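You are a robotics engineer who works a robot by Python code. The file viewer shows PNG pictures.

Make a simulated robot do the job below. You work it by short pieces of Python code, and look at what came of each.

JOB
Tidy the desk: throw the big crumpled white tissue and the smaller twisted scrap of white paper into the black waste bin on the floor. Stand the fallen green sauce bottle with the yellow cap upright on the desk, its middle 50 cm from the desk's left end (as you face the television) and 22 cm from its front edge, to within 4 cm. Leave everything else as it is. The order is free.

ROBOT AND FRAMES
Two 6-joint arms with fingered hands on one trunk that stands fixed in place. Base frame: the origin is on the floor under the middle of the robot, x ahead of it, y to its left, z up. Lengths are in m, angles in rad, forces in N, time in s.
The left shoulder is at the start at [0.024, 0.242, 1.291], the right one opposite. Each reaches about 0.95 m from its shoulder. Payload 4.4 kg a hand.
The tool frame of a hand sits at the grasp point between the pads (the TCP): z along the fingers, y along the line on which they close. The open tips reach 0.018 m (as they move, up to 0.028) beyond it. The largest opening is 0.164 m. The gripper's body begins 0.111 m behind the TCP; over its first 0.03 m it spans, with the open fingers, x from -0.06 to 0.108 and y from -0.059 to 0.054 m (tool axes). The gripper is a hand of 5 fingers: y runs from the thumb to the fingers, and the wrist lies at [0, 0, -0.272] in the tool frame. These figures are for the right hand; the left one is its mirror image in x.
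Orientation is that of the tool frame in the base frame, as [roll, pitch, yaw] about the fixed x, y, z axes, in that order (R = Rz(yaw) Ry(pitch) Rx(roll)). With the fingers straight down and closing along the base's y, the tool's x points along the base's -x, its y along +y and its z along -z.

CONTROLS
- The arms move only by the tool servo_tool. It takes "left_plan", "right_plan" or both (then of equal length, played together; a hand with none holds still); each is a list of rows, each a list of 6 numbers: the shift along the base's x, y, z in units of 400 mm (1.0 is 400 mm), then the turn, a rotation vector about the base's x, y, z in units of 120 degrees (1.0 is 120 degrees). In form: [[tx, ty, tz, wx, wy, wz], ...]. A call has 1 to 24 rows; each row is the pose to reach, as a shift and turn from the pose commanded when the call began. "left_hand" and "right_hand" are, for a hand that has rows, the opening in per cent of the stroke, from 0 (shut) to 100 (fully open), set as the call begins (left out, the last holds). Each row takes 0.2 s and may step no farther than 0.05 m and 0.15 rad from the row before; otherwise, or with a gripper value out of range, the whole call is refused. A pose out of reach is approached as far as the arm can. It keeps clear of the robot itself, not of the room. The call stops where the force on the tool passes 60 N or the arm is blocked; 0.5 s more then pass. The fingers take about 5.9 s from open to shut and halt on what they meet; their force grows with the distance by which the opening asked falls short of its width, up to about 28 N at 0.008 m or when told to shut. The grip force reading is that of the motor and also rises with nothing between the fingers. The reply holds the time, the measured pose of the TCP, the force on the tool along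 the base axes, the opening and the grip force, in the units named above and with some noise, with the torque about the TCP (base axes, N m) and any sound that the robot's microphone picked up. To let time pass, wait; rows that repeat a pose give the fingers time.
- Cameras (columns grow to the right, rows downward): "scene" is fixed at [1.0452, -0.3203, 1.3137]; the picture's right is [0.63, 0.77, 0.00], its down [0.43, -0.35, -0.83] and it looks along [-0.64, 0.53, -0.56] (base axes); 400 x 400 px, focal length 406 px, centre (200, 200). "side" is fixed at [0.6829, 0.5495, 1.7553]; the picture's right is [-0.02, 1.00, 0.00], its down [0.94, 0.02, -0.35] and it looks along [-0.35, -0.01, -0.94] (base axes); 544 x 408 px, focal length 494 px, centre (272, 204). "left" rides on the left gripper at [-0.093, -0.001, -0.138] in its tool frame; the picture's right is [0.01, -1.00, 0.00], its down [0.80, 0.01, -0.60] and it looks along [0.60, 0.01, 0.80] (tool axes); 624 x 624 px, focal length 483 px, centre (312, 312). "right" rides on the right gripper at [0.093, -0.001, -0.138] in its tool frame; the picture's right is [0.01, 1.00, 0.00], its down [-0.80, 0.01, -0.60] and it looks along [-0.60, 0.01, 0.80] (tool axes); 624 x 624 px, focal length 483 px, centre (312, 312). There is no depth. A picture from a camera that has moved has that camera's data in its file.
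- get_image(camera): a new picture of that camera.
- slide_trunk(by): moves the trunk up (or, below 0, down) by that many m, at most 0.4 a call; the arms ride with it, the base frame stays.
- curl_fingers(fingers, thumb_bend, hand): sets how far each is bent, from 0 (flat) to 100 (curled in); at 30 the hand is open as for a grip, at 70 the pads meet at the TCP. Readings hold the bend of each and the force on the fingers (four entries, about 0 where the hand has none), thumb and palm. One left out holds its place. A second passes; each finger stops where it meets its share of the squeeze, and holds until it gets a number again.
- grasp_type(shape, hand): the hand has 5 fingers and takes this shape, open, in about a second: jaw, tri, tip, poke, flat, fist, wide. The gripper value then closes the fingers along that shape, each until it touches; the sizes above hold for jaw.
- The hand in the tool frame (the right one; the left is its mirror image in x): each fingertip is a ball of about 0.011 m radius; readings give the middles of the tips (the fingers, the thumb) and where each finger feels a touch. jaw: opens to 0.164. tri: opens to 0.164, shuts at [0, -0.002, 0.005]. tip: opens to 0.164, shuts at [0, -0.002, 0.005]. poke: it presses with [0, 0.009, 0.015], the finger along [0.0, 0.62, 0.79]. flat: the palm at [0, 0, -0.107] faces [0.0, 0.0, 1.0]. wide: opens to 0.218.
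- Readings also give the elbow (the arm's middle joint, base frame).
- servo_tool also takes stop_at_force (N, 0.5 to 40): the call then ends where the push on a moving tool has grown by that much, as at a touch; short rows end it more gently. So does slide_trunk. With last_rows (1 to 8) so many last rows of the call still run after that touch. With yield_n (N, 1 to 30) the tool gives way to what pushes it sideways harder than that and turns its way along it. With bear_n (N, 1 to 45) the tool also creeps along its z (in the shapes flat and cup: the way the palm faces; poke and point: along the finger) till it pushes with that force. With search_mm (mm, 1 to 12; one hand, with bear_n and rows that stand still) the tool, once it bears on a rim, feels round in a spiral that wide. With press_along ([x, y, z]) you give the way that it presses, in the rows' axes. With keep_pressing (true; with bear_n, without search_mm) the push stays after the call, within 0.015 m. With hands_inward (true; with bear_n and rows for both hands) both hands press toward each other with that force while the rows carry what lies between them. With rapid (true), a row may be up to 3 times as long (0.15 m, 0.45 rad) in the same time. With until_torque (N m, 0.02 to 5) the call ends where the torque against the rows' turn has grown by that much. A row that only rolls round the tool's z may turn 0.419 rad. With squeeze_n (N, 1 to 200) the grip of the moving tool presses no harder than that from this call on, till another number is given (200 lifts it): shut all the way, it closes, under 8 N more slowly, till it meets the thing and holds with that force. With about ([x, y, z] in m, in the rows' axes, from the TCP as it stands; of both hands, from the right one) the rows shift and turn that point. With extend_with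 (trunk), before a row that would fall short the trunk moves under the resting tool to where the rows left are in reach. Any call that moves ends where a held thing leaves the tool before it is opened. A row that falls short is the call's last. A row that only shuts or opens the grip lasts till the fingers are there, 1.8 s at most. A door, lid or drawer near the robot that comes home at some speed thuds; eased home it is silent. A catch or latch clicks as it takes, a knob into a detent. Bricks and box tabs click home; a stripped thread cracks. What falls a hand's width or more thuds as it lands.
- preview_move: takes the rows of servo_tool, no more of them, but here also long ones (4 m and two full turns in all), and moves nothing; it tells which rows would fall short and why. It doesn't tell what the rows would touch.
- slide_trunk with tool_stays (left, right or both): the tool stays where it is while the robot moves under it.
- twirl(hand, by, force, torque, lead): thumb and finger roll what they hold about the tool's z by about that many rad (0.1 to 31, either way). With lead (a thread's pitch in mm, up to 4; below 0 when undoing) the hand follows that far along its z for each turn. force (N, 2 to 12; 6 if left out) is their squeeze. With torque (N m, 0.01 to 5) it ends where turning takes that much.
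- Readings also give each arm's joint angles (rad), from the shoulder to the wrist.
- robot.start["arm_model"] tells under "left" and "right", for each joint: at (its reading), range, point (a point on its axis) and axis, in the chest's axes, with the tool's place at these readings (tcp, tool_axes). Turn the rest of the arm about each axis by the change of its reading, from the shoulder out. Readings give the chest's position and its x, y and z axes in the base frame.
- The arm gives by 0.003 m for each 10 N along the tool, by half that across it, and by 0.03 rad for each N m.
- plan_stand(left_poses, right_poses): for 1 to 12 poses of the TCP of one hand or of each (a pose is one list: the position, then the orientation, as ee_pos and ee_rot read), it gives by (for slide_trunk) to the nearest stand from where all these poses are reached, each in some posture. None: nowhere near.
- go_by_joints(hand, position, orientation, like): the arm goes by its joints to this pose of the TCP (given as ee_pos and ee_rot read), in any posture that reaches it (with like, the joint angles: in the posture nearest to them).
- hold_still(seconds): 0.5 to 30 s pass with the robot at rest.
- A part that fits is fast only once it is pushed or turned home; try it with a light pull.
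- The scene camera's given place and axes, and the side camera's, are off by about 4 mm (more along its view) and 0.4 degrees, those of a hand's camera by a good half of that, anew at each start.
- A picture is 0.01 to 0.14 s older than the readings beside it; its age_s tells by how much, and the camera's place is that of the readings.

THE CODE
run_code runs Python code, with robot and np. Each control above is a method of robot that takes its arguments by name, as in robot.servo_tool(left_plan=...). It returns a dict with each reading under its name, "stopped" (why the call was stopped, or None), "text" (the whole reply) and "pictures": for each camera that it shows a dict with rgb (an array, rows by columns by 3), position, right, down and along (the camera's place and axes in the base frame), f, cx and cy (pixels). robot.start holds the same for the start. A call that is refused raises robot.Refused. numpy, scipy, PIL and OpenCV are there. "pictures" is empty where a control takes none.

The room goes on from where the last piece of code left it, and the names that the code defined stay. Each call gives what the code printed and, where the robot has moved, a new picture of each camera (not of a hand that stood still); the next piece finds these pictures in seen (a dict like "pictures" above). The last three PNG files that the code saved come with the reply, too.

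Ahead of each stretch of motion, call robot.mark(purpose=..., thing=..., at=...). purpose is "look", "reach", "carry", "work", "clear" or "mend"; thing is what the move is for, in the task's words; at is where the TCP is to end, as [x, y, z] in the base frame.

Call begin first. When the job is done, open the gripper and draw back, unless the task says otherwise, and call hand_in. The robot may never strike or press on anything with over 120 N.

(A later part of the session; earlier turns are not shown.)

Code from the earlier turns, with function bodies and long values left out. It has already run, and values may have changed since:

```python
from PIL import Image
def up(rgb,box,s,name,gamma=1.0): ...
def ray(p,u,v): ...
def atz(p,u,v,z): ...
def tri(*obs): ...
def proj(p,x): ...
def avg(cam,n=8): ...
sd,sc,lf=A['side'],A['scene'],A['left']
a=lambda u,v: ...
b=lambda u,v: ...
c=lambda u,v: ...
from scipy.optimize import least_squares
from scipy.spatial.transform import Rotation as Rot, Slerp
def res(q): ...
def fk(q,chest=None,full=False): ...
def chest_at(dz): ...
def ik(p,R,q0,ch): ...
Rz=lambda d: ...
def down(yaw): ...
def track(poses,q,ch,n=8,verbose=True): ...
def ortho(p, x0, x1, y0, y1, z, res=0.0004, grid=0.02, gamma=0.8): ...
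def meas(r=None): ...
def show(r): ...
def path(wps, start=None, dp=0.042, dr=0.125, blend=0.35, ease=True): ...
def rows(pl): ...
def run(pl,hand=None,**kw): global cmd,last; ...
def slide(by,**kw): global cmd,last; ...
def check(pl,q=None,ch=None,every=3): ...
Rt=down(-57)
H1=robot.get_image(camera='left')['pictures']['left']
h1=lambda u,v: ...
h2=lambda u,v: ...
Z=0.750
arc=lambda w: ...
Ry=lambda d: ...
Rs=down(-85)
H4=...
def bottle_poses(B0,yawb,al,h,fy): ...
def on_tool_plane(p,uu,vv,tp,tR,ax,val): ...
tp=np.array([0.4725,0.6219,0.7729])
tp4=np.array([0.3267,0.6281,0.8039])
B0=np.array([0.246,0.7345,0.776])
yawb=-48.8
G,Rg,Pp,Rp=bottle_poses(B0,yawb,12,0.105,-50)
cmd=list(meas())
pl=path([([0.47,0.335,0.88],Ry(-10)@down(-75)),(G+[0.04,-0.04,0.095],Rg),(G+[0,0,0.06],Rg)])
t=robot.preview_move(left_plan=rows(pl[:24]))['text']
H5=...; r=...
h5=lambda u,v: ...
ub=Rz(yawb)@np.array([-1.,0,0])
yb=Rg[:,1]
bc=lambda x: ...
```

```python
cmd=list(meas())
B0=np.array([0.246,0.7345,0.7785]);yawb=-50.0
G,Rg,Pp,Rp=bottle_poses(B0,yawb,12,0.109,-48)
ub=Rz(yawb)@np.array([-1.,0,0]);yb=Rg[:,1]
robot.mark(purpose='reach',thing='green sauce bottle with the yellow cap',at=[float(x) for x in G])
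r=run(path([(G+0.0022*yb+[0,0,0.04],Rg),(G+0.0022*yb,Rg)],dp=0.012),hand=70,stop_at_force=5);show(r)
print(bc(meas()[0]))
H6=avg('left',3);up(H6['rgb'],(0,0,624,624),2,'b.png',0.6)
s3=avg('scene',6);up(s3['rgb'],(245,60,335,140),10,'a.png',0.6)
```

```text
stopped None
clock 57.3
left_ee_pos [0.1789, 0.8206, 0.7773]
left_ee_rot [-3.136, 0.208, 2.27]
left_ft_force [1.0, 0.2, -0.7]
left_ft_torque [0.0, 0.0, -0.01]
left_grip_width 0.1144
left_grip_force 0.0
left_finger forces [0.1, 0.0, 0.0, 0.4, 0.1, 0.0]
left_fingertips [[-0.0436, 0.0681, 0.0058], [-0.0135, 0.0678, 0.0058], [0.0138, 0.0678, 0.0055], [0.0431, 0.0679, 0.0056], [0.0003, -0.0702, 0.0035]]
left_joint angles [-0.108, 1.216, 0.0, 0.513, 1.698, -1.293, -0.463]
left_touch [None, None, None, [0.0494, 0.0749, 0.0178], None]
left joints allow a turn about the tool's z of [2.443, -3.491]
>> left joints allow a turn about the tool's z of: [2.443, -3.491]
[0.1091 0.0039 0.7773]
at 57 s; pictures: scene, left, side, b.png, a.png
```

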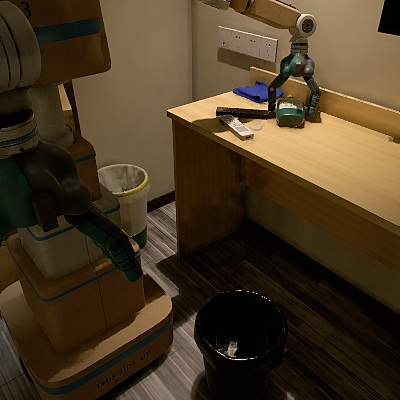

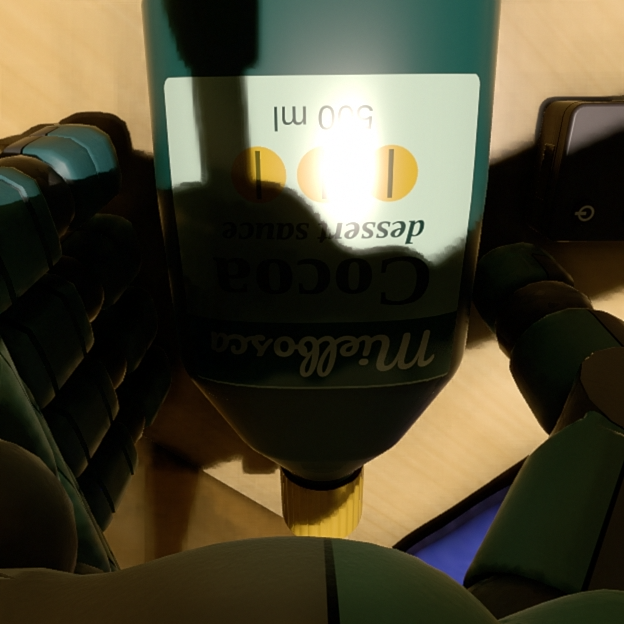

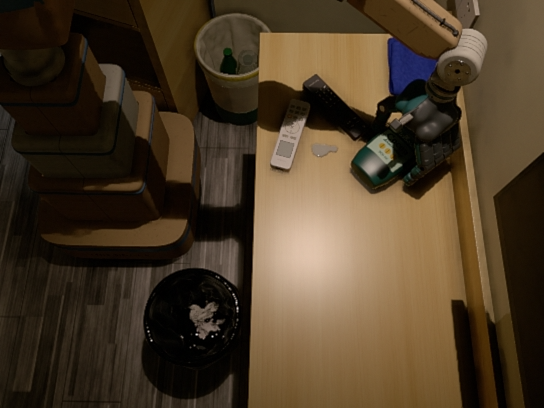

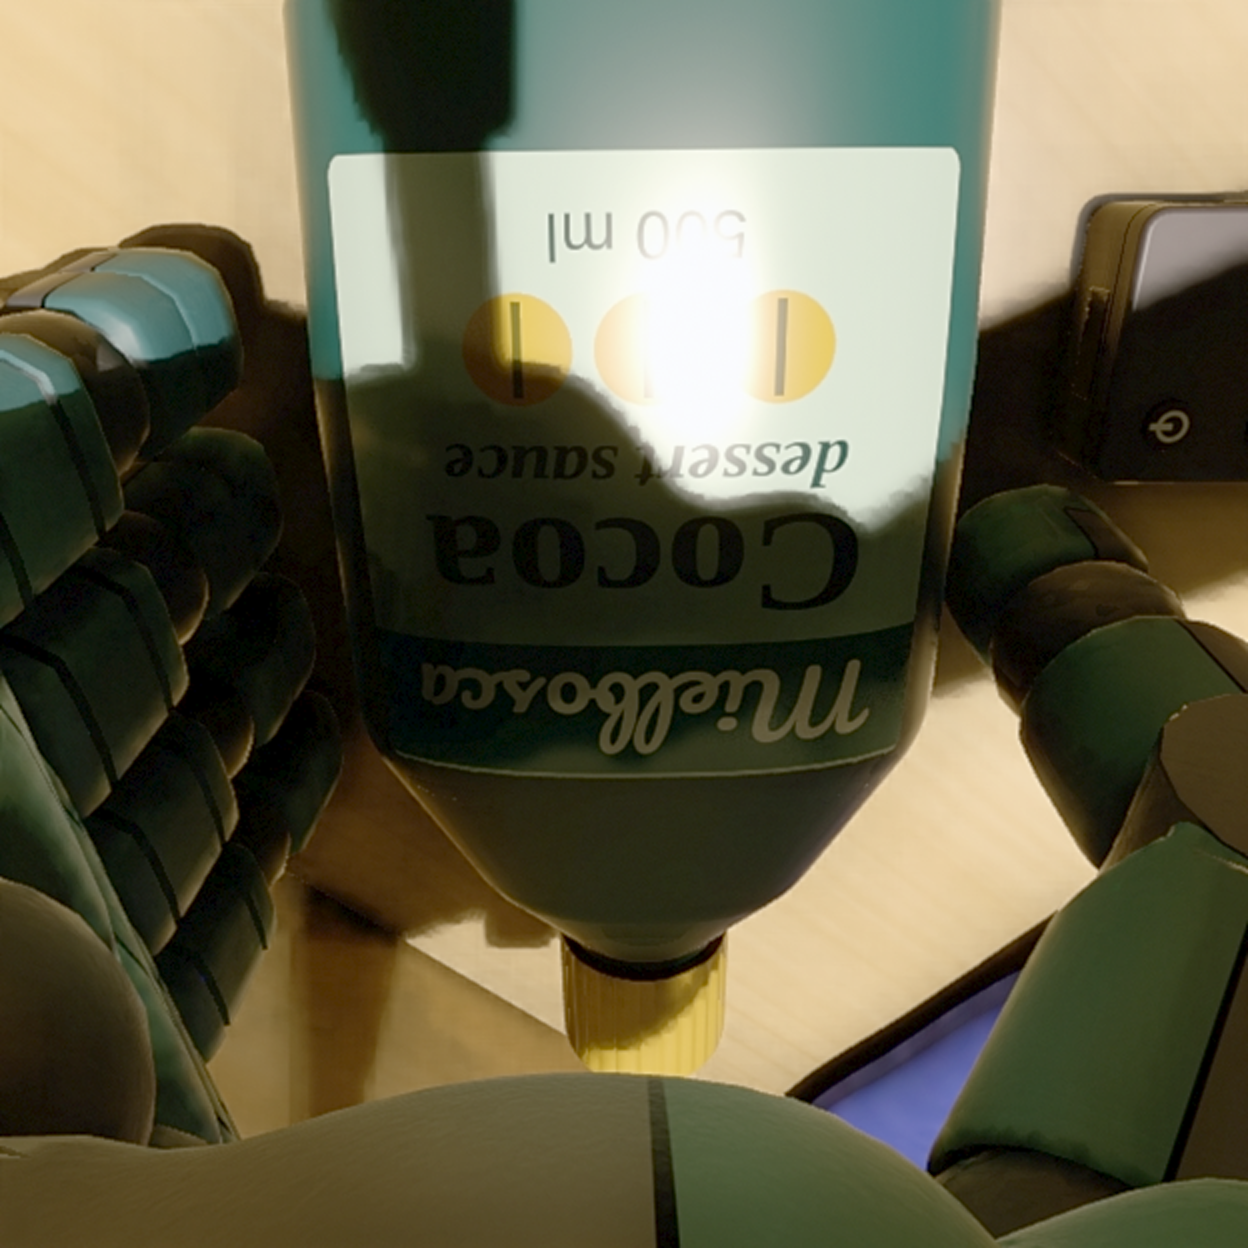

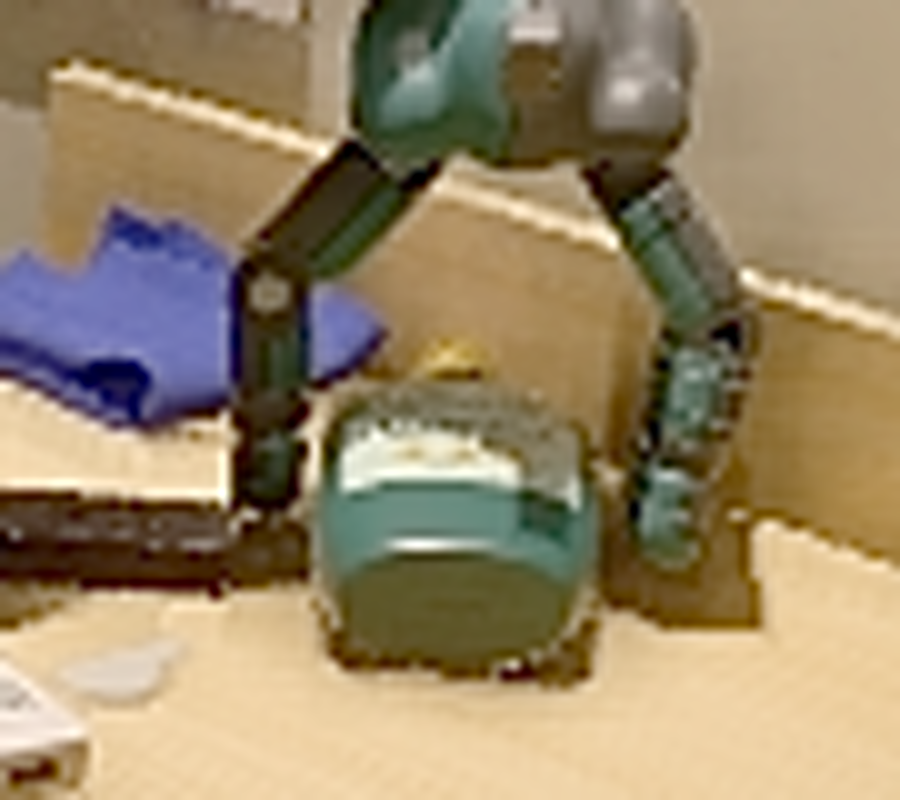

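```python
tgt=cmd[0]-0.003*yb+[0,0,0.001]
r=run([(tgt,Rg)]*5,hand=0,squeeze_n=26);show(r)
H7=avg('left',3);up(H7['rgb'],(0,0,624,624),2,'b.png',0.6);T7=meas()
s3=avg('scene',6);up(s3['rgb'],(245,60,335,140),10,'a.png',0.6)
```

```text
stopped None
clock 59.5
left_ee_pos [0.1745, 0.8174, 0.7791]
left_ee_rot [-3.137, 0.205, 2.27]
left_ft_force [-0.3, 0.4, -1.2]
left_ft_torque [0.03, -0.05, 0.02]
left_grip_width 0.0923
left_grip_force 25.7
left_finger forces [1.1, 6.2, 3.6, 0.0, 10.6, 0.0]
left_fingertips [[-0.0424, 0.0538, 0.0067], [-0.014, 0.0536, 0.008], [0.0135, 0.0534, 0.007], [0.043, 0.0531, 0.0071], [0.0001, -0.0652, 0.0029]]
left_joint angles [-0.168, 1.23, 0.0, 0.585, 1.733, -1.272, -0.426]
left_mean force [0.56, 0.29, 0.17]
left_touch [[-0.0422, 0.0431, 0.0088], [-0.0144, 0.0453, 0.0051], [0.0144, 0.043, 0.0038], None, [0.0003, -0.0525, 0.0012]]
right_mean force [0.21, -0.03, 0.26]
left joints allow a turn about the tool's z of [2.443, -3.316]
>> left joints allow a turn about the tool's z of: [2.443, -3.316]
at 60 s; pictures: scene, left, side, b.png, a.png
```

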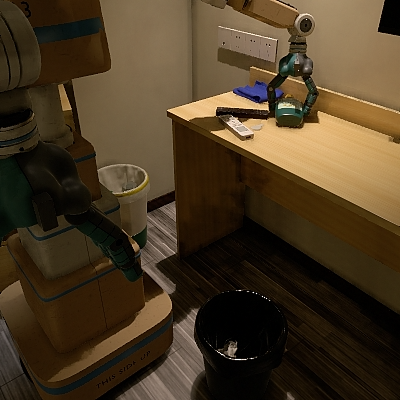

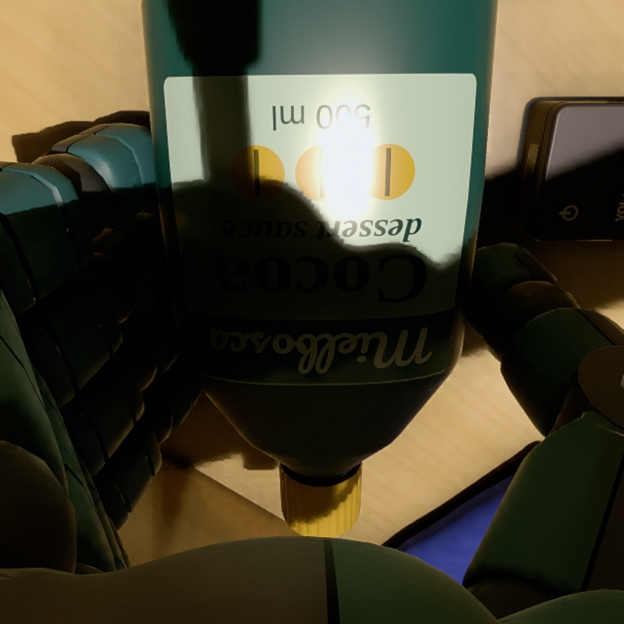

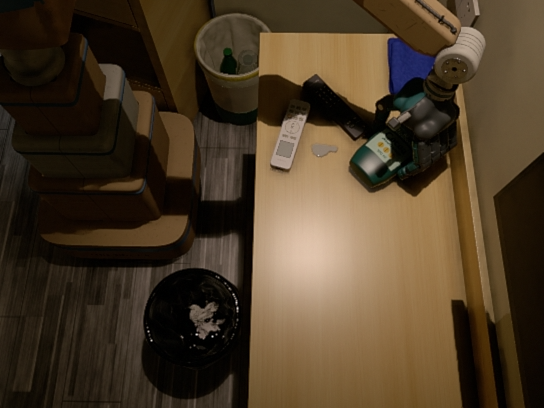

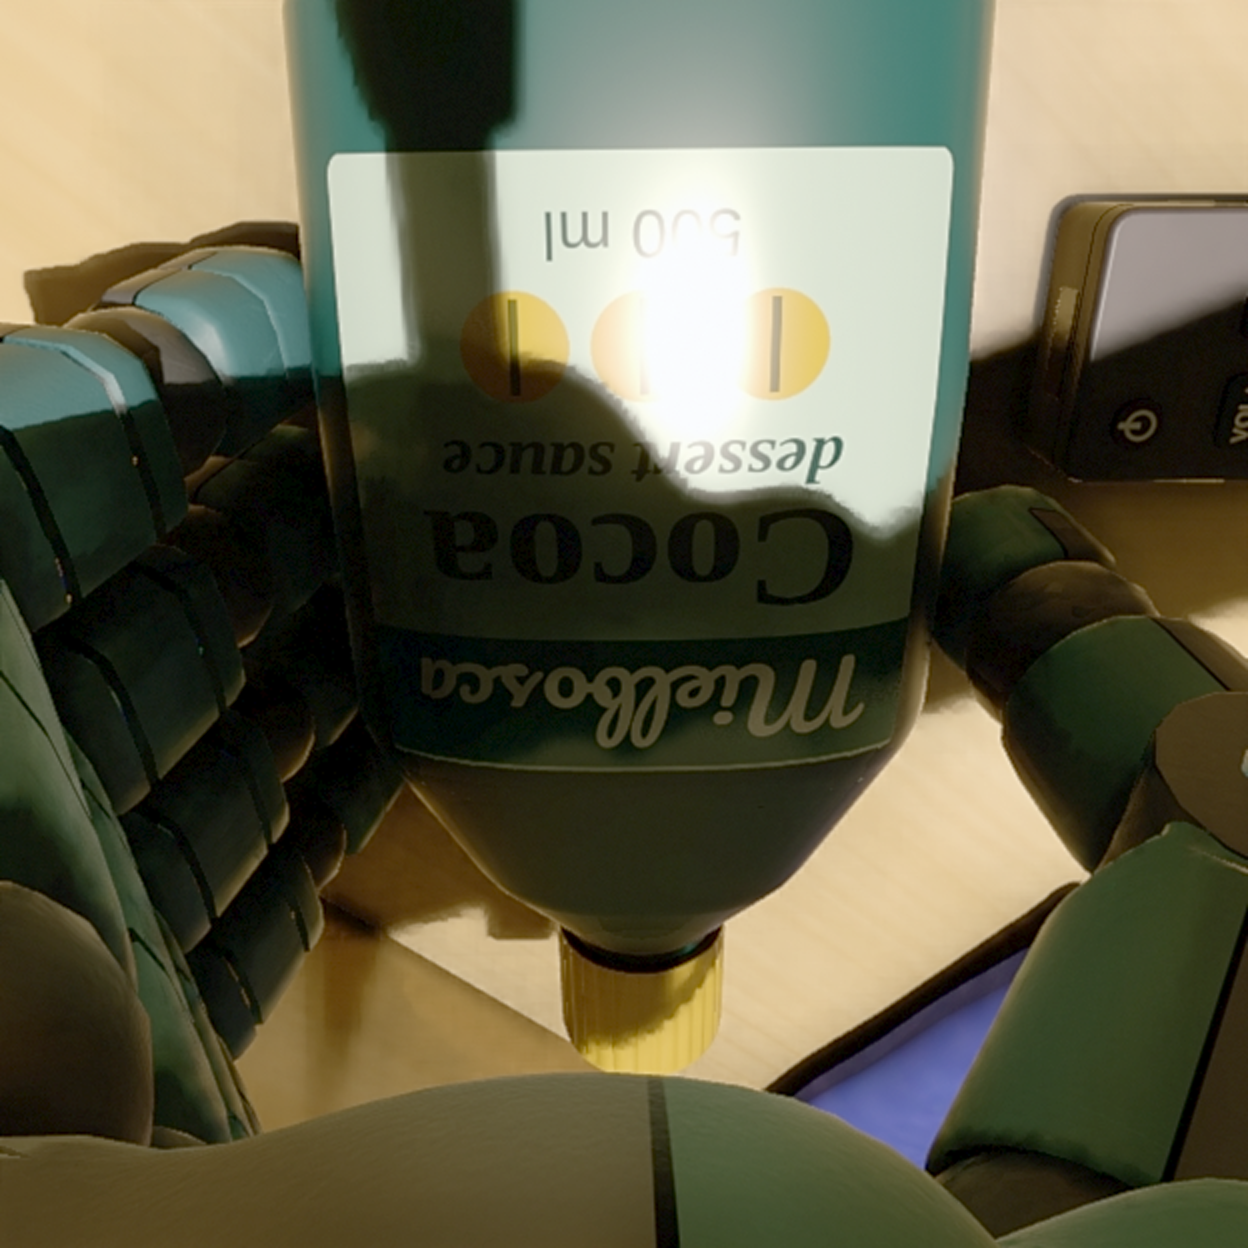

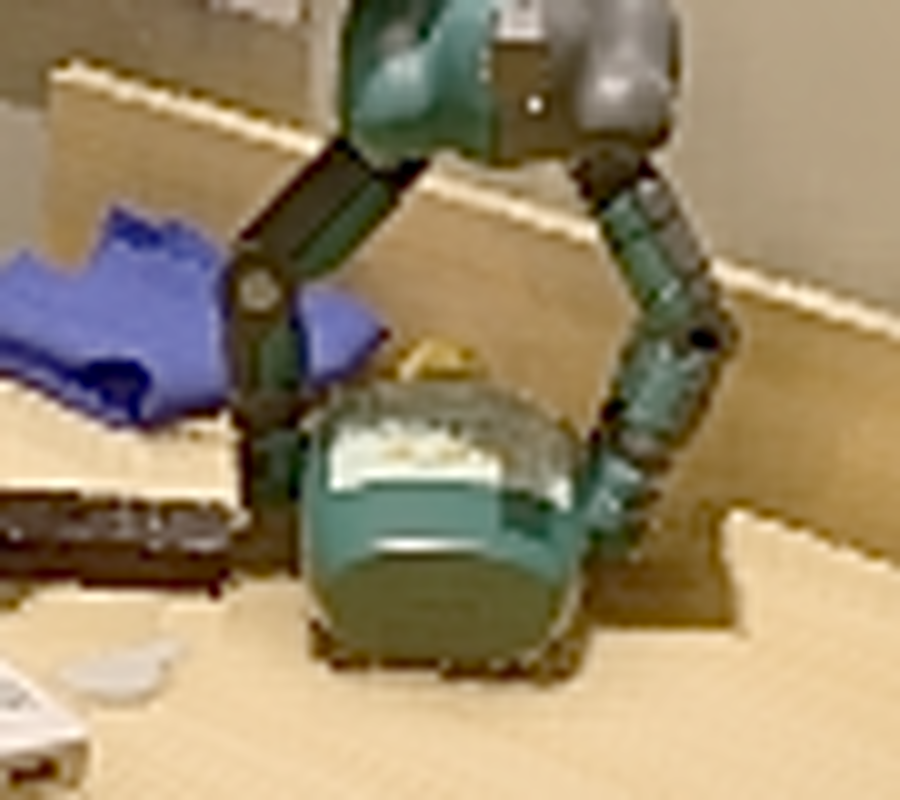

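```python
robot.mark(purpose='carry',thing='green sauce bottle with the yellow cap',at=[float(x) for x in Pp])
r=run(path([(cmd[0]+[0.002,-0.001,0.03],Rg),(cmd[0]+[0.008,-0.006,0.065],Rg)],dp=0.016),squeeze_n=200);show(r)
H8=avg('left',3);up(H8['rgb'],(0,0,624,624),2,'b.png',0.6);T8=meas()
s3=avg('scene',6);up(s3['rgb'],(245,45,335,140),10,'a.png',0.6)
```

```text
stopped None
clock 61.3
left_ee_pos [0.184, 0.8096, 0.8475]
left_ee_rot [-3.14, 0.204, 2.271]
left_ft_force [-0.4, 0.6, -4.3]
left_ft_torque [0.08, 0.08, -0.03]
left_grip_width 0.0897
left_grip_force 27.8
left_finger forces [1.7, 15.9, 8.4, 0.1, 26.2, 0.1]
left_fingertips [[-0.0429, 0.053, 0.0075], [-0.0144, 0.0535, 0.0067], [0.0136, 0.0529, 0.0074], [0.043, 0.0531, 0.0071], [0.0, -0.0628, 0.0023]]
left_joint angles [-0.419, 1.408, 0.0, 0.869, 1.963, -1.22, -0.276]
left_touch [[-0.0414, 0.0439, 0.0081], [-0.0136, 0.0457, 0.0061], [0.0142, 0.0453, 0.0035], None, [-0.0011, -0.0512, 0.0023]]
left joints allow a turn about the tool's z of [2.618, -3.142]
>> left joints allow a turn about the tool's z of: [2.618, -3.142]
at 61 s; pictures: scene, left, side, b.png, a.png
```

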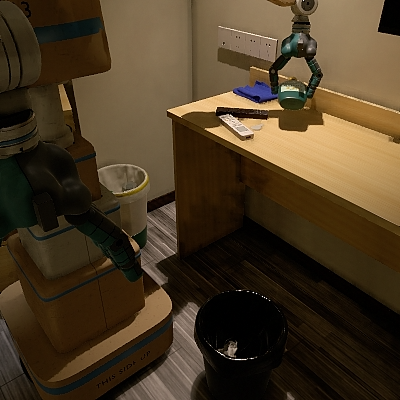

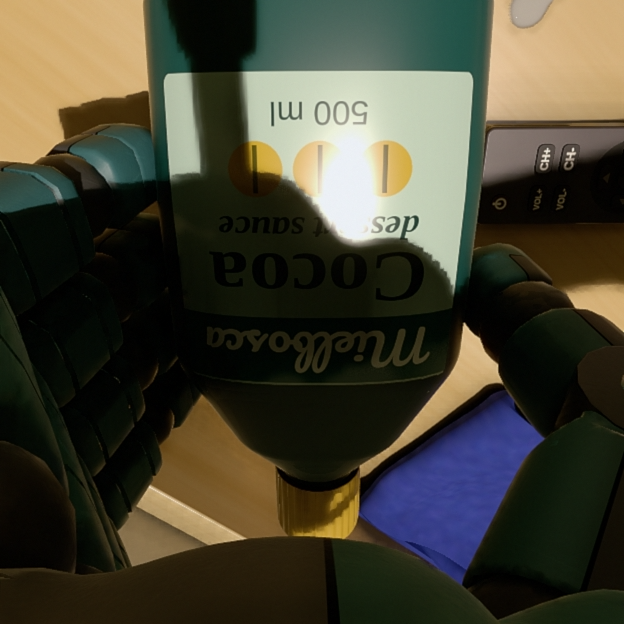

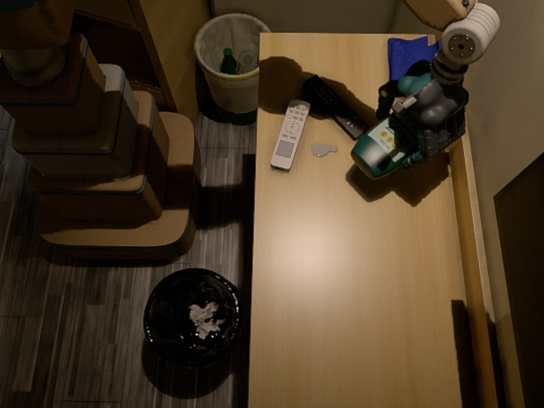

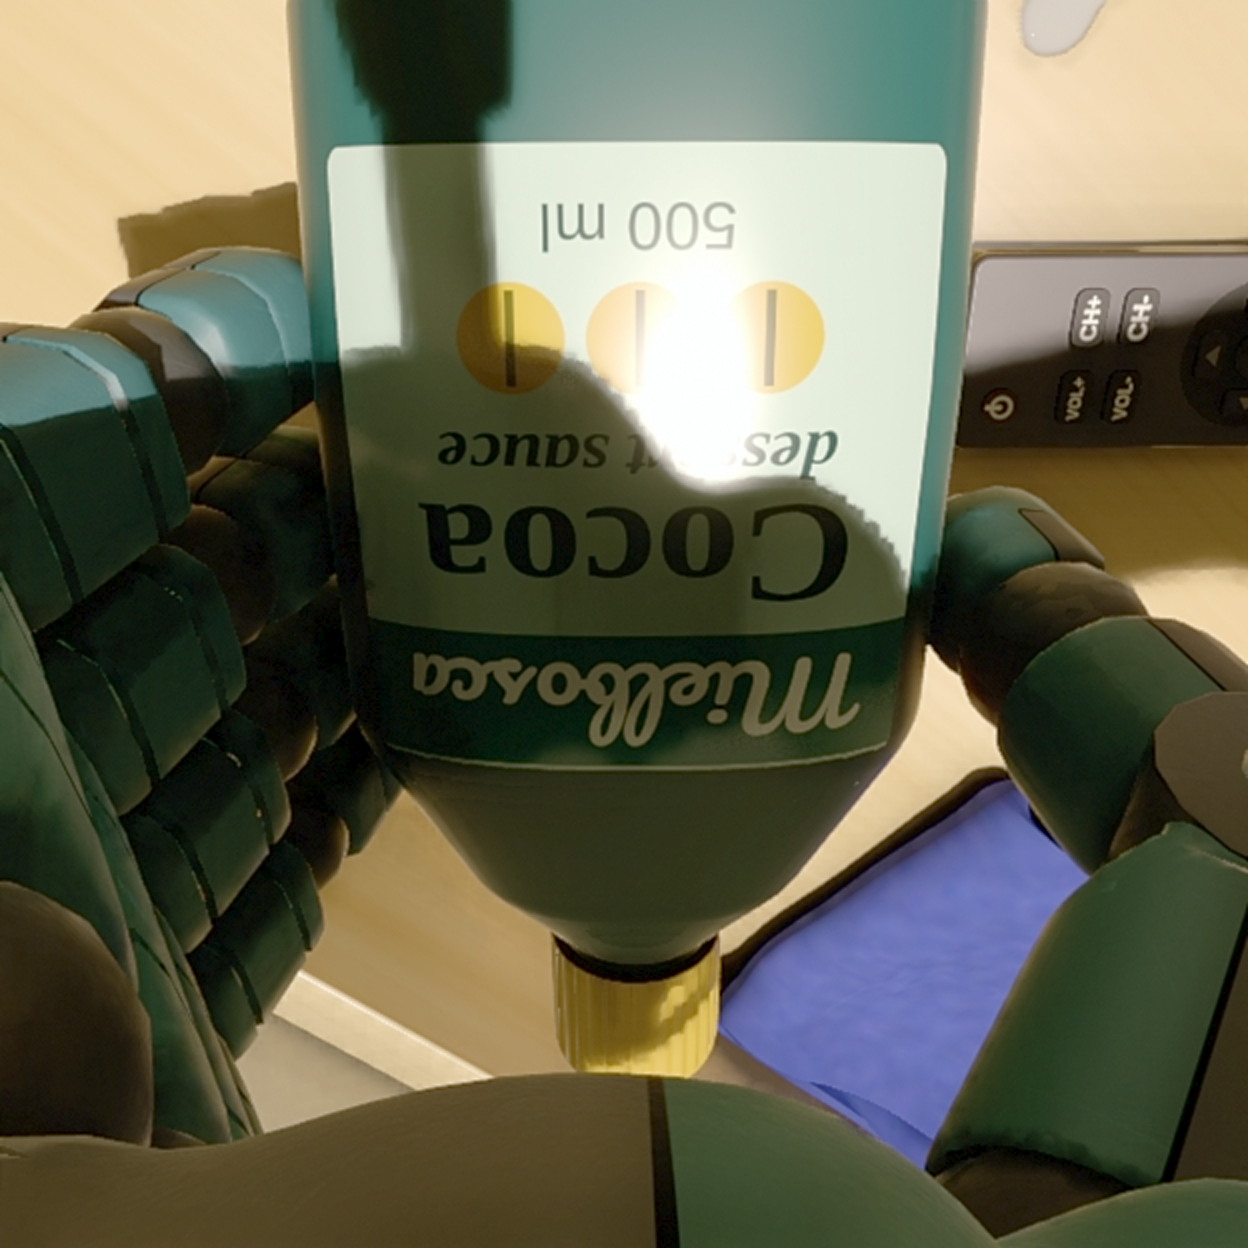

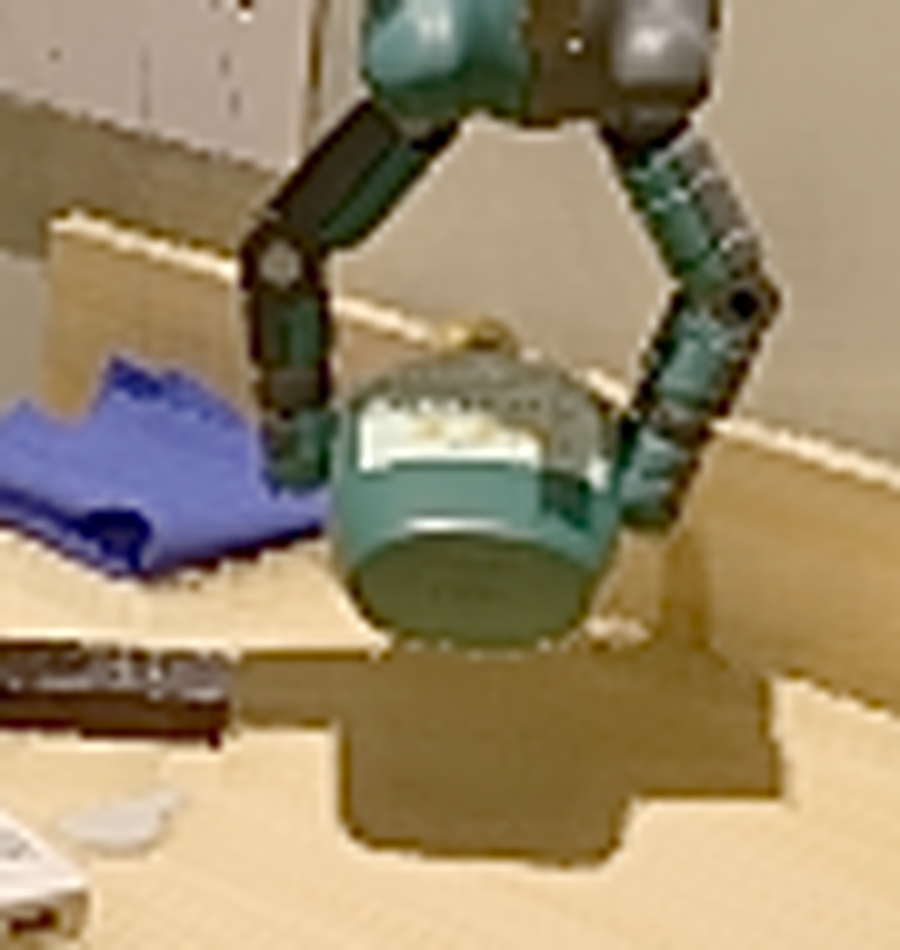

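```python
TGT=np.array([0.346,0.721,Z])
Bt=Rg.T@(B0-G);Bt[1]=-0.003   # base centre in tool frame
print(Bt)
Pp=TGT-Rp@Bt
print(Pp,Rp)
sl=Slerp([0,1],Rot.from_matrix([Rg,Rp]))
mid=0.55*cmd[0]+0.45*Pp;mid[2]=0.885
pl=path([(mid,sl(0.45).as_matrix()),(Pp+[0,0,0.03],Rp)],dp=0.025,dr=0.10)
print(len(pl));check(pl,every=2)
print('base z',[round(float((p+R@Bt)[2]),3) for p,R in pl])
t=robot.preview_move(left_plan=rows(pl))['text'];print(t)
robot.mark(purpose='carry',thing='green sauce bottle with the yellow cap',at=[float(x) for x in Pp])
if t.startswith('every row'):
    r=run(pl);show(r)
    H9=avg('left',3);T9=meas()
    s9=avg('scene',8);up(s9['rgb'],(220,40,360,170),8,'a.png',0.6)
    d9=avg('side',8);up(d9['rgb'],(250,130,430,270),7,'b.png',0.6)
    up(H9['rgb'],(0,0,624,624),2,'c.png',0.6)
```

```text
[-0.1067 -0.003   0.0221]
[0.349  0.7211 0.859 ] [[ 0.0289  0.9903  0.1361]
 [ 0.2059 -0.1392  0.9686]
 [ 0.9781 -0.     -0.2079]]
20
0 [0.186 0.81  0.846] e 0.0000 dq 0.05 [-0.39  1.4   0.    0.88  1.91 -1.21 -0.26] elb [-0.02  0.59  1.23] wr [0.15 0.85 1.11]
2 [0.202 0.801 0.854] e 0.0000 dq 0.15 [-0.56  1.51  0.    1.15  1.86 -1.01 -0.08] elb [-0.03  0.6   1.27] wr [0.18 0.8  1.13]
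4 [0.22  0.791 0.864] e 0.0000 dq 0.14 [-0.67  1.62  0.    1.38  1.65 -0.86  0.19] elb [-0.02  0.6   1.31] wr [0.21 0.75 1.13]
6 [0.239 0.781 0.874] e 0.0000 dq 0.18 [-0.67  1.66  0.    1.56  1.31 -0.89  0.49] elb [-0.01  0.6   1.32] wr [0.24 0.69 1.13]
8 [0.257 0.771 0.881] e 0.0000 dq 0.18 [-0.54  1.54  0.    1.7   0.93 -1.11  0.62] elb [-0.02  0.6   1.28] wr [0.26 0.64 1.12]
10 [0.275 0.761 0.885] e 0.0000 dq 0.17 [-0.4   1.34  0.    1.78  0.59 -1.37  0.58] elb [-0.03  0.59  1.21] wr [0.28 0.59 1.1 ]
12 [0.294 0.751 0.887] e 0.0000 dq 0.18 [-0.3   1.12  0.    1.82  0.23 -1.55  0.43] elb [-0.03  0.56  1.14] wr [0.29 0.55 1.06]
14 [0.312 0.741 0.887] e 0.0000 dq 0.18 [-0.23  0.91  0.    1.81 -0.14 -1.59  0.25] elb [-0.02  0.52  1.07] wr [0.3  0.51 1.03]
16 [0.331 0.731 0.888] e 0.0000 dq 0.16 [-0.19  0.73  0.    1.76 -0.48 -1.54  0.11] elb [-0.02  0.48  1.03] wr [0.31 0.48 0.99]
18 [0.346 0.723 0.889] e 0.0000 dq 0.10 [-0.17  0.62  0.    1.7  -0.73 -1.45  0.06] elb [-0.01  0.45  1.  ] wr [0.31 0.46 0.95]
19 [0.349 0.721 0.889] e 0.0000 dq 0.05 [-0.17  0.6   0.    1.68 -0.78 -1.43  0.05] elb [-0.01  0.44  1.  ] wr [0.31 0.46 0.95]
base z [0.843, 0.841, 0.836, 0.832, 0.829, 0.825, 0.821, 0.817, 0.812, 0.807, 0.802, 0.797, 0.793, 0.788, 0.785, 0.783, 0.781, 0.78, 0.78, 0.78]
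every row is in reach
left fingertips at the last pose, as now bent (base frame): [[0.402, 0.711, 0.847], [0.403, 0.716, 0.875], [0.404, 0.722, 0.902], [0.404, 0.728, 0.931], [0.288, 0.732, 0.889]]
stopped None
clock 65.8
left_ee_pos [0.3489, 0.7172, 0.8898]
left_ee_rot [3.138, -1.356, 1.427]
left_ft_force [-0.5, -0.3, -5.0]
left_ft_torque [-0.13, -0.04, 0.02]
left_grip_width 0.0884
left_grip_force 27.8
left_finger forces [0.0, 22.4, 0.4, 0.0, 22.2, 0.0]
left_fingertips [[-0.0434, 0.0526, 0.0055], [-0.0139, 0.0528, 0.006], [0.0143, 0.0526, 0.0058], [0.0429, 0.053, 0.0056], [-0.0003, -0.062, 0.0028]]
left_joint angles [-0.194, 0.604, 0.0, 1.719, -0.768, -1.438, 0.054]
left_touch [None, [-0.0148, 0.0449, 0.0051], [0.0118, 0.0448, -0.0053], None, [-0.0024, -0.0514, 0.0012]]
left joints allow a turn about the tool's z of [2.967, -2.967]
>> left joints allow a turn about the tool's z of: [2.967, -2.967]
at 66 s; pictures: scene, left, side, a.png, b.png, c.png
```

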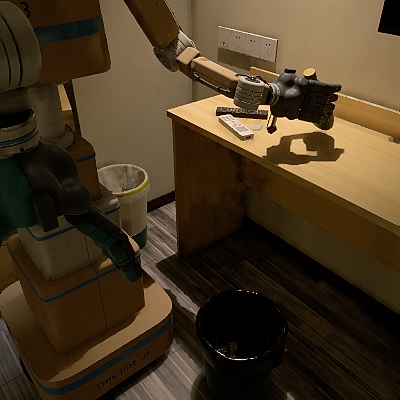

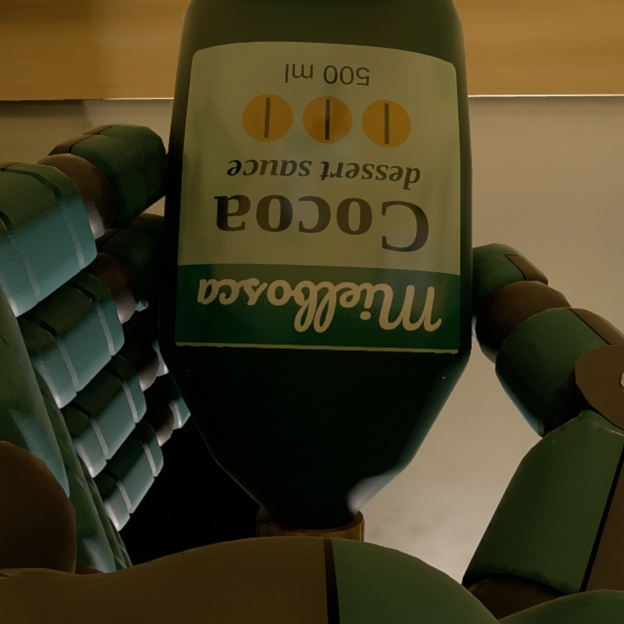

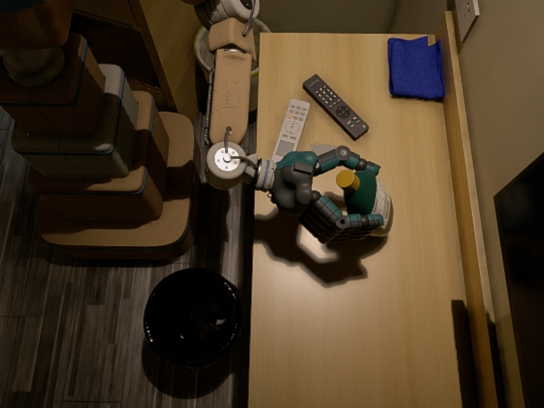

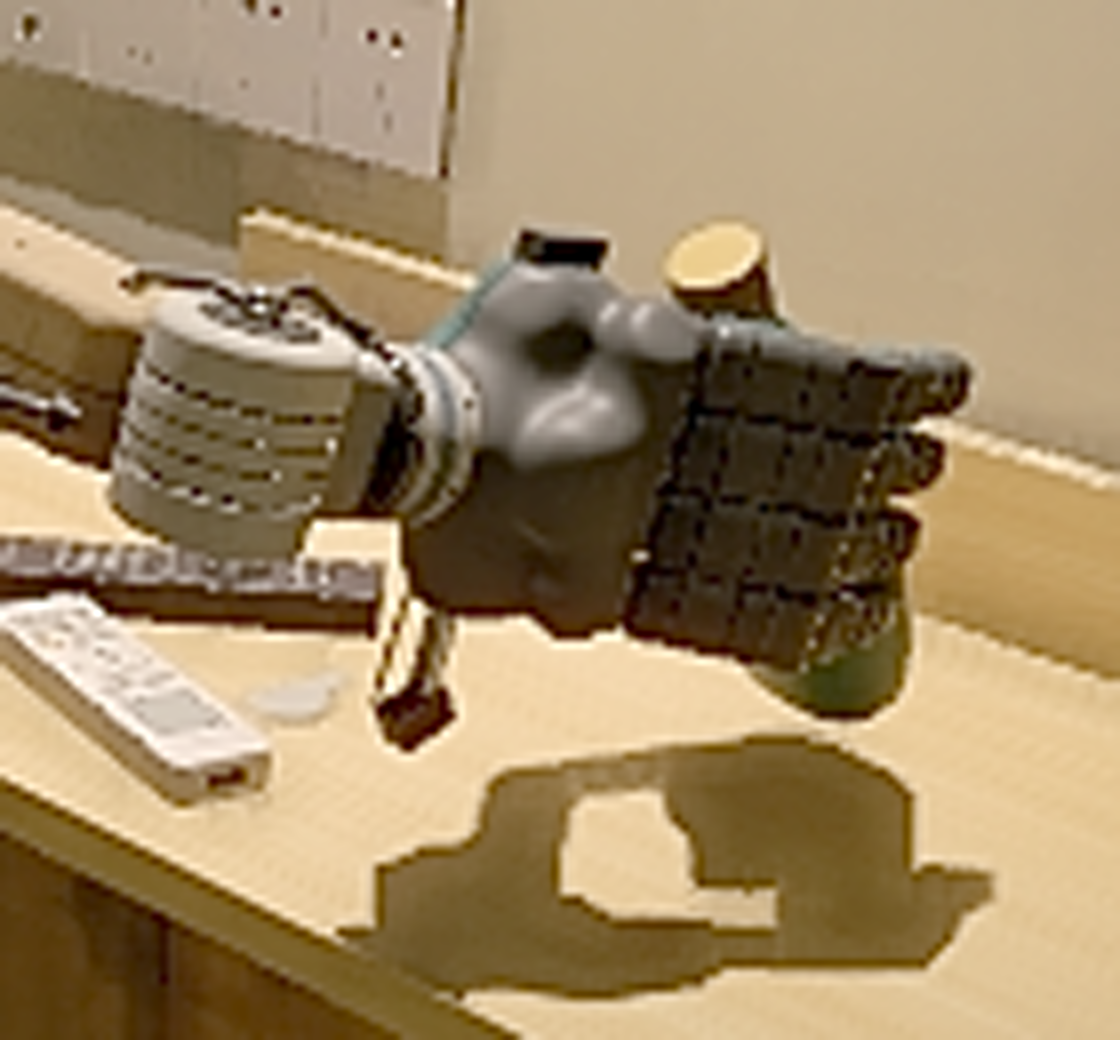

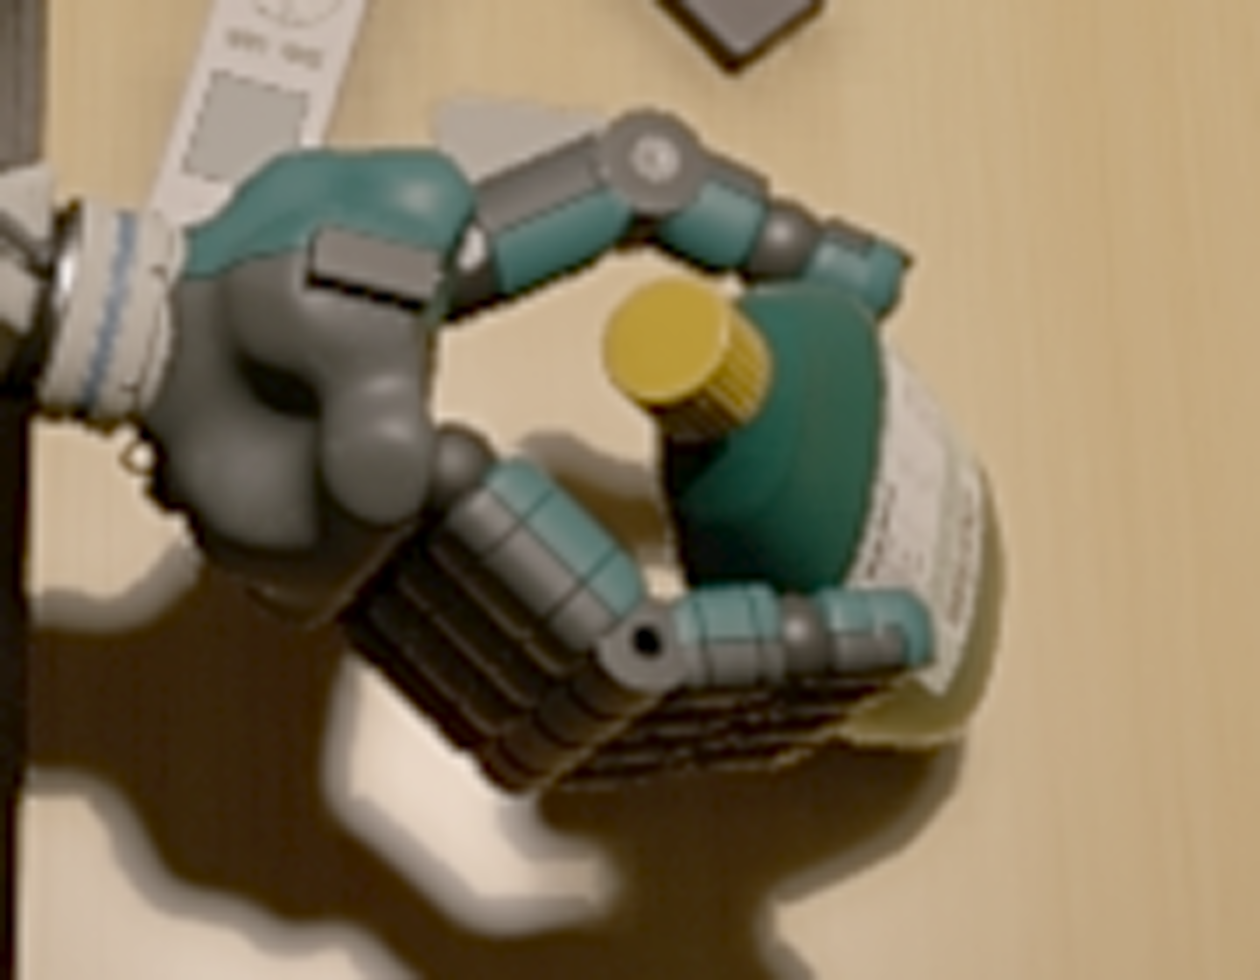

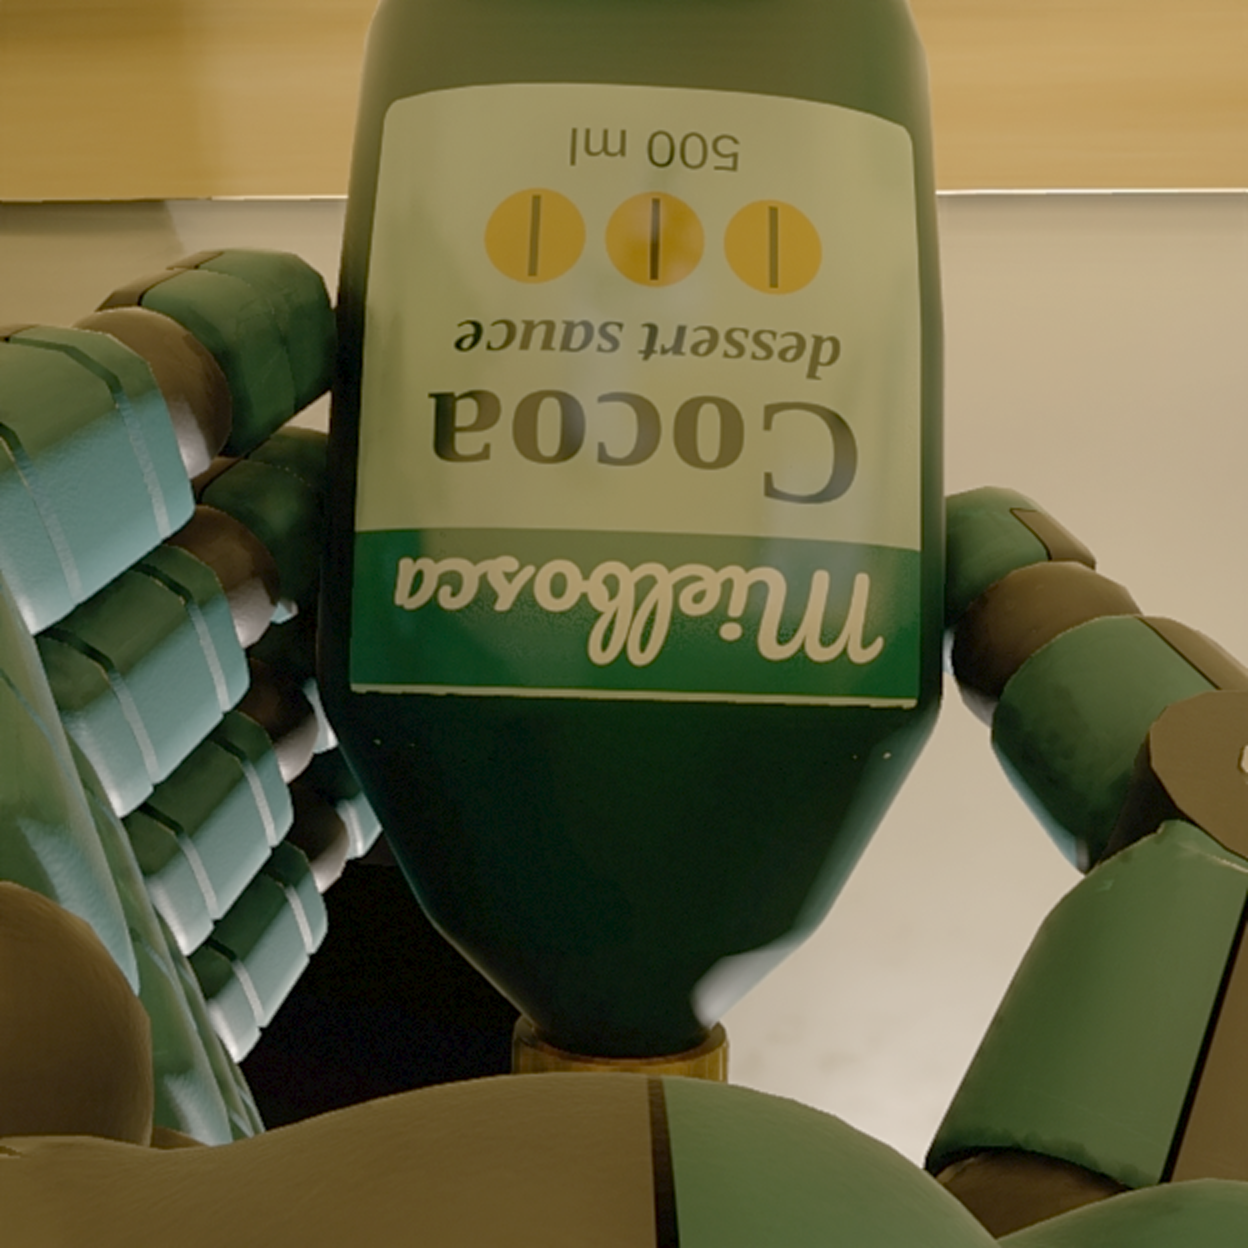

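```python
h6=lambda u,v:(H6,u/2,v/2);z1=lambda u,v:(H1,380+u/6,335+v/6)
feat={
'BLf':([h5(391,158),h6(329,156),z1(200,545)],(388,103)),
'BLt':([h5(823,162),h6(959,148),z1(724,503)],(910,129)),
'df':([h5(517,294),h6(516,349),z1(358,667)],(535,236)),
'dm':([h5(609,294),h6(647,347),z1(469,660)],(655,239)),
'dt':([h5(700,295),h6(782,346),z1(578,648)],(773,247)),
'bf':([h5(412,504),h6(378,629),z1(193,803)],(356,531)),
'bm':([h5(607,513),h6(648,645),z1(445,826)],(642,531)),
'tm':([h5(607,616),h6(648,775),z1(430,905)],(637,696)),
}
M=[];m9=[]
Rb0=np.array([yb,np.cross(ub,yb),ub]).T   # bottle frame: x across, y thickness, z axis
print(np.linalg.det(Rb0))
for k,(o,q) in feat.items():
    x,e=tri(*o);M.append(Rb0.T@(x-B0));m9.append(np.array(q)/2);print(k,M[-1],e)
M=np.array(M);m9=np.array(m9)
def fitpose(H,m,T):
    Rn=T[1]@Rg.T@Rb0;pn=T[0]+T[1]@Bt
    f=lambda x:(proj(H,(Rot.from_rotvec(x[:3]).as_matrix()@Rn@M.T).T+pn+x[3:])-m).ravel()
    o=least_squares(f,np.zeros(6));return pn+o.x[3:],Rot.from_rotvec(o.x[:3]).as_matrix()@Rn,np.abs(o.fun).max()
pb9,Rb9,e=fitpose(H9,m9,T9);print(pb9,Rb9,e,np.degrees(np.arccos(Rb9[2,2])))
cap=tri((s9,220+716/8,40+257/8),(d9,250+665/7,130+340/7));print('cap',cap,pb9+Rb9[:,2]*0.222)
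m8=np.array([(329,146),(945,143),(509,338),(640,338),(770,338),(372,618),(638,637),(638,769)])/2
print(fitpose(H8,m8,T8))
```

```text
0.9999999999999994
BLf [ 0.0395 -0.0213  0.0428] [0.0004, 0.0004, 0.0007]
BLt [-0.0387 -0.0221  0.0429] [0.0004, 0.0005, 0.0001]
df [ 0.0167 -0.0295  0.0652] [0.0004, 0.0004, 0.0006]
dm [-0.     -0.0302  0.065 ] [0.0005, 0.0003, 0.0004]
dt [-0.0168 -0.0296  0.0651] [0.0004, 0.0003, 0.0003]
bf [ 0.0411 -0.0217  0.1077] [0.0004, 0.0008, 0.0009]
bm [ 0.0008 -0.0306  0.1065] [0.0009, 0.001, 0.0017]
tm [ 0.0012 -0.0294  0.1298] [0.0012, 0.0016, 0.0026]
[0.3514 0.7645 0.7904] [[ 0.9811  0.1918 -0.0275]
 [-0.1834  0.8735 -0.451 ]
 [-0.0625  0.4475  0.8921]] 2.3930179336350648 26.86250789784214
cap (array([0.3342, 0.6695, 0.9658]), [0.0001, 0.0001]) [0.3453 0.6644 0.9884]
(array([0.2521, 0.7235, 0.8416]), array([[ 0.7665, -0.0144, -0.6421],
       [ 0.6422,  0.0198,  0.7663],
       [ 0.0017, -0.9997,  0.0244]]), np.float64(2.0289640992007207))
at 66 s; pictures: none, as the robot has not moved
```

```python
def upright_pose(pb,Rb,T,hgt):
    ax=np.cross(Rb[:,2],[0,0,1]);Q=Rot.from_rotvec(ax/np.linalg.norm(ax)*np.arccos(Rb[2,2])).as_matrix()
    return TGT+[0,0,hgt]+Q@(T[0]-pb),Q@T[1]
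cmd=list(meas())
p10,R10=upright_pose(pb9,Rb9,T9,0.012);print(p10,R10)
pl=path([(p10,R10)],dp=0.012,dr=0.07);check(pl)
bt=T9[1].T@(pb9-T9[0]);print([round(float((p+R@bt)[2]),3) for p,R in pl])
t=robot.preview_move(left_plan=rows(pl))['text'];print(t)
robot.mark(purpose='carry',thing='green sauce bottle with the yellow cap',at=[float(x) for x in p10-[0,0,0.012]])
if t.startswith('every row'):
    r=run(pl);show(r)
    H10=avg('left',3);T10=meas()
    s10=avg('scene',8);up(s10['rgb'],(220,30,360,170),8,'a.png',0.6)
    d10=avg('side',8);up(d10['rgb'],(250,130,430,270),7,'b.png',0.6)
    up(H10['rgb'],(0,0,624,624),2,'c.png',0.6)
```

```text
[0.3465 0.7236 0.8721] [[ 0.056   0.9898  0.1313]
 [ 0.6287 -0.1371  0.7654]
 [ 0.7756  0.0397 -0.63  ]]
0 [0.349 0.718 0.889] e 0.0000 dq 0.03 [-0.18  0.61  0.    1.7  -0.74 -1.43  0.05] elb [-0.01  0.45  1.  ] wr [0.31 0.46 0.95]
3 [0.348 0.72  0.882] e 0.0000 dq 0.11 [-0.2   0.73  0.    1.78 -0.44 -1.49  0.03] elb [-0.02  0.48  1.03] wr [0.31 0.47 0.99]
6 [0.347 0.723 0.875] e 0.0000 dq 0.12 [-0.21  0.9   0.    1.81 -0.08 -1.5   0.07] elb [-0.01  0.52  1.07] wr [0.31 0.5  1.03]
8 [0.347 0.724 0.872] e 0.0000 dq 0.04 [-0.22  0.96  0.    1.8   0.04 -1.49  0.09] elb [-0.01  0.53  1.09] wr [0.31 0.52 1.04]
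[0.789, 0.785, 0.78, 0.775, 0.771, 0.768, 0.765, 0.763, 0.762]
every row is in reach
left fingertips at the last pose, as now bent (base frame): [[0.398, 0.697, 0.837], [0.4, 0.715, 0.86], [0.401, 0.733, 0.881], [0.403, 0.751, 0.904], [0.286, 0.737, 0.868]]
stopped None
clock 68.7
left_ee_pos [0.3473, 0.7277, 0.873]
left_ee_rot [3.077, -0.894, 1.49]
left_ft_force [-0.3, 0.6, -4.6]
left_ft_torque [0.0, -0.02, 0.02]
left_grip_width 0.0884
left_grip_force 27.8
left_finger forces [0.1, 23.2, 0.0, 0.0, 22.8, 0.1]
left_fingertips [[-0.0434, 0.0526, 0.0055], [-0.0139, 0.0528, 0.006], [0.0143, 0.0526, 0.0058], [0.0429, 0.053, 0.0056], [-0.0003, -0.062, 0.0028]]
left_joint angles [-0.23, 0.974, 0.0, 1.822, 0.045, -1.496, 0.11]
left_touch [None, [-0.0155, 0.045, 0.0048], None, None, [-0.0022, -0.0511, -0.0016]]
left joints allow a turn about the tool's z of [2.967, -2.793]
>> left joints allow a turn about the tool's z of: [2.967, -2.793]
at 69 s; pictures: scene, left, side, a.png, b.png, c.png
```

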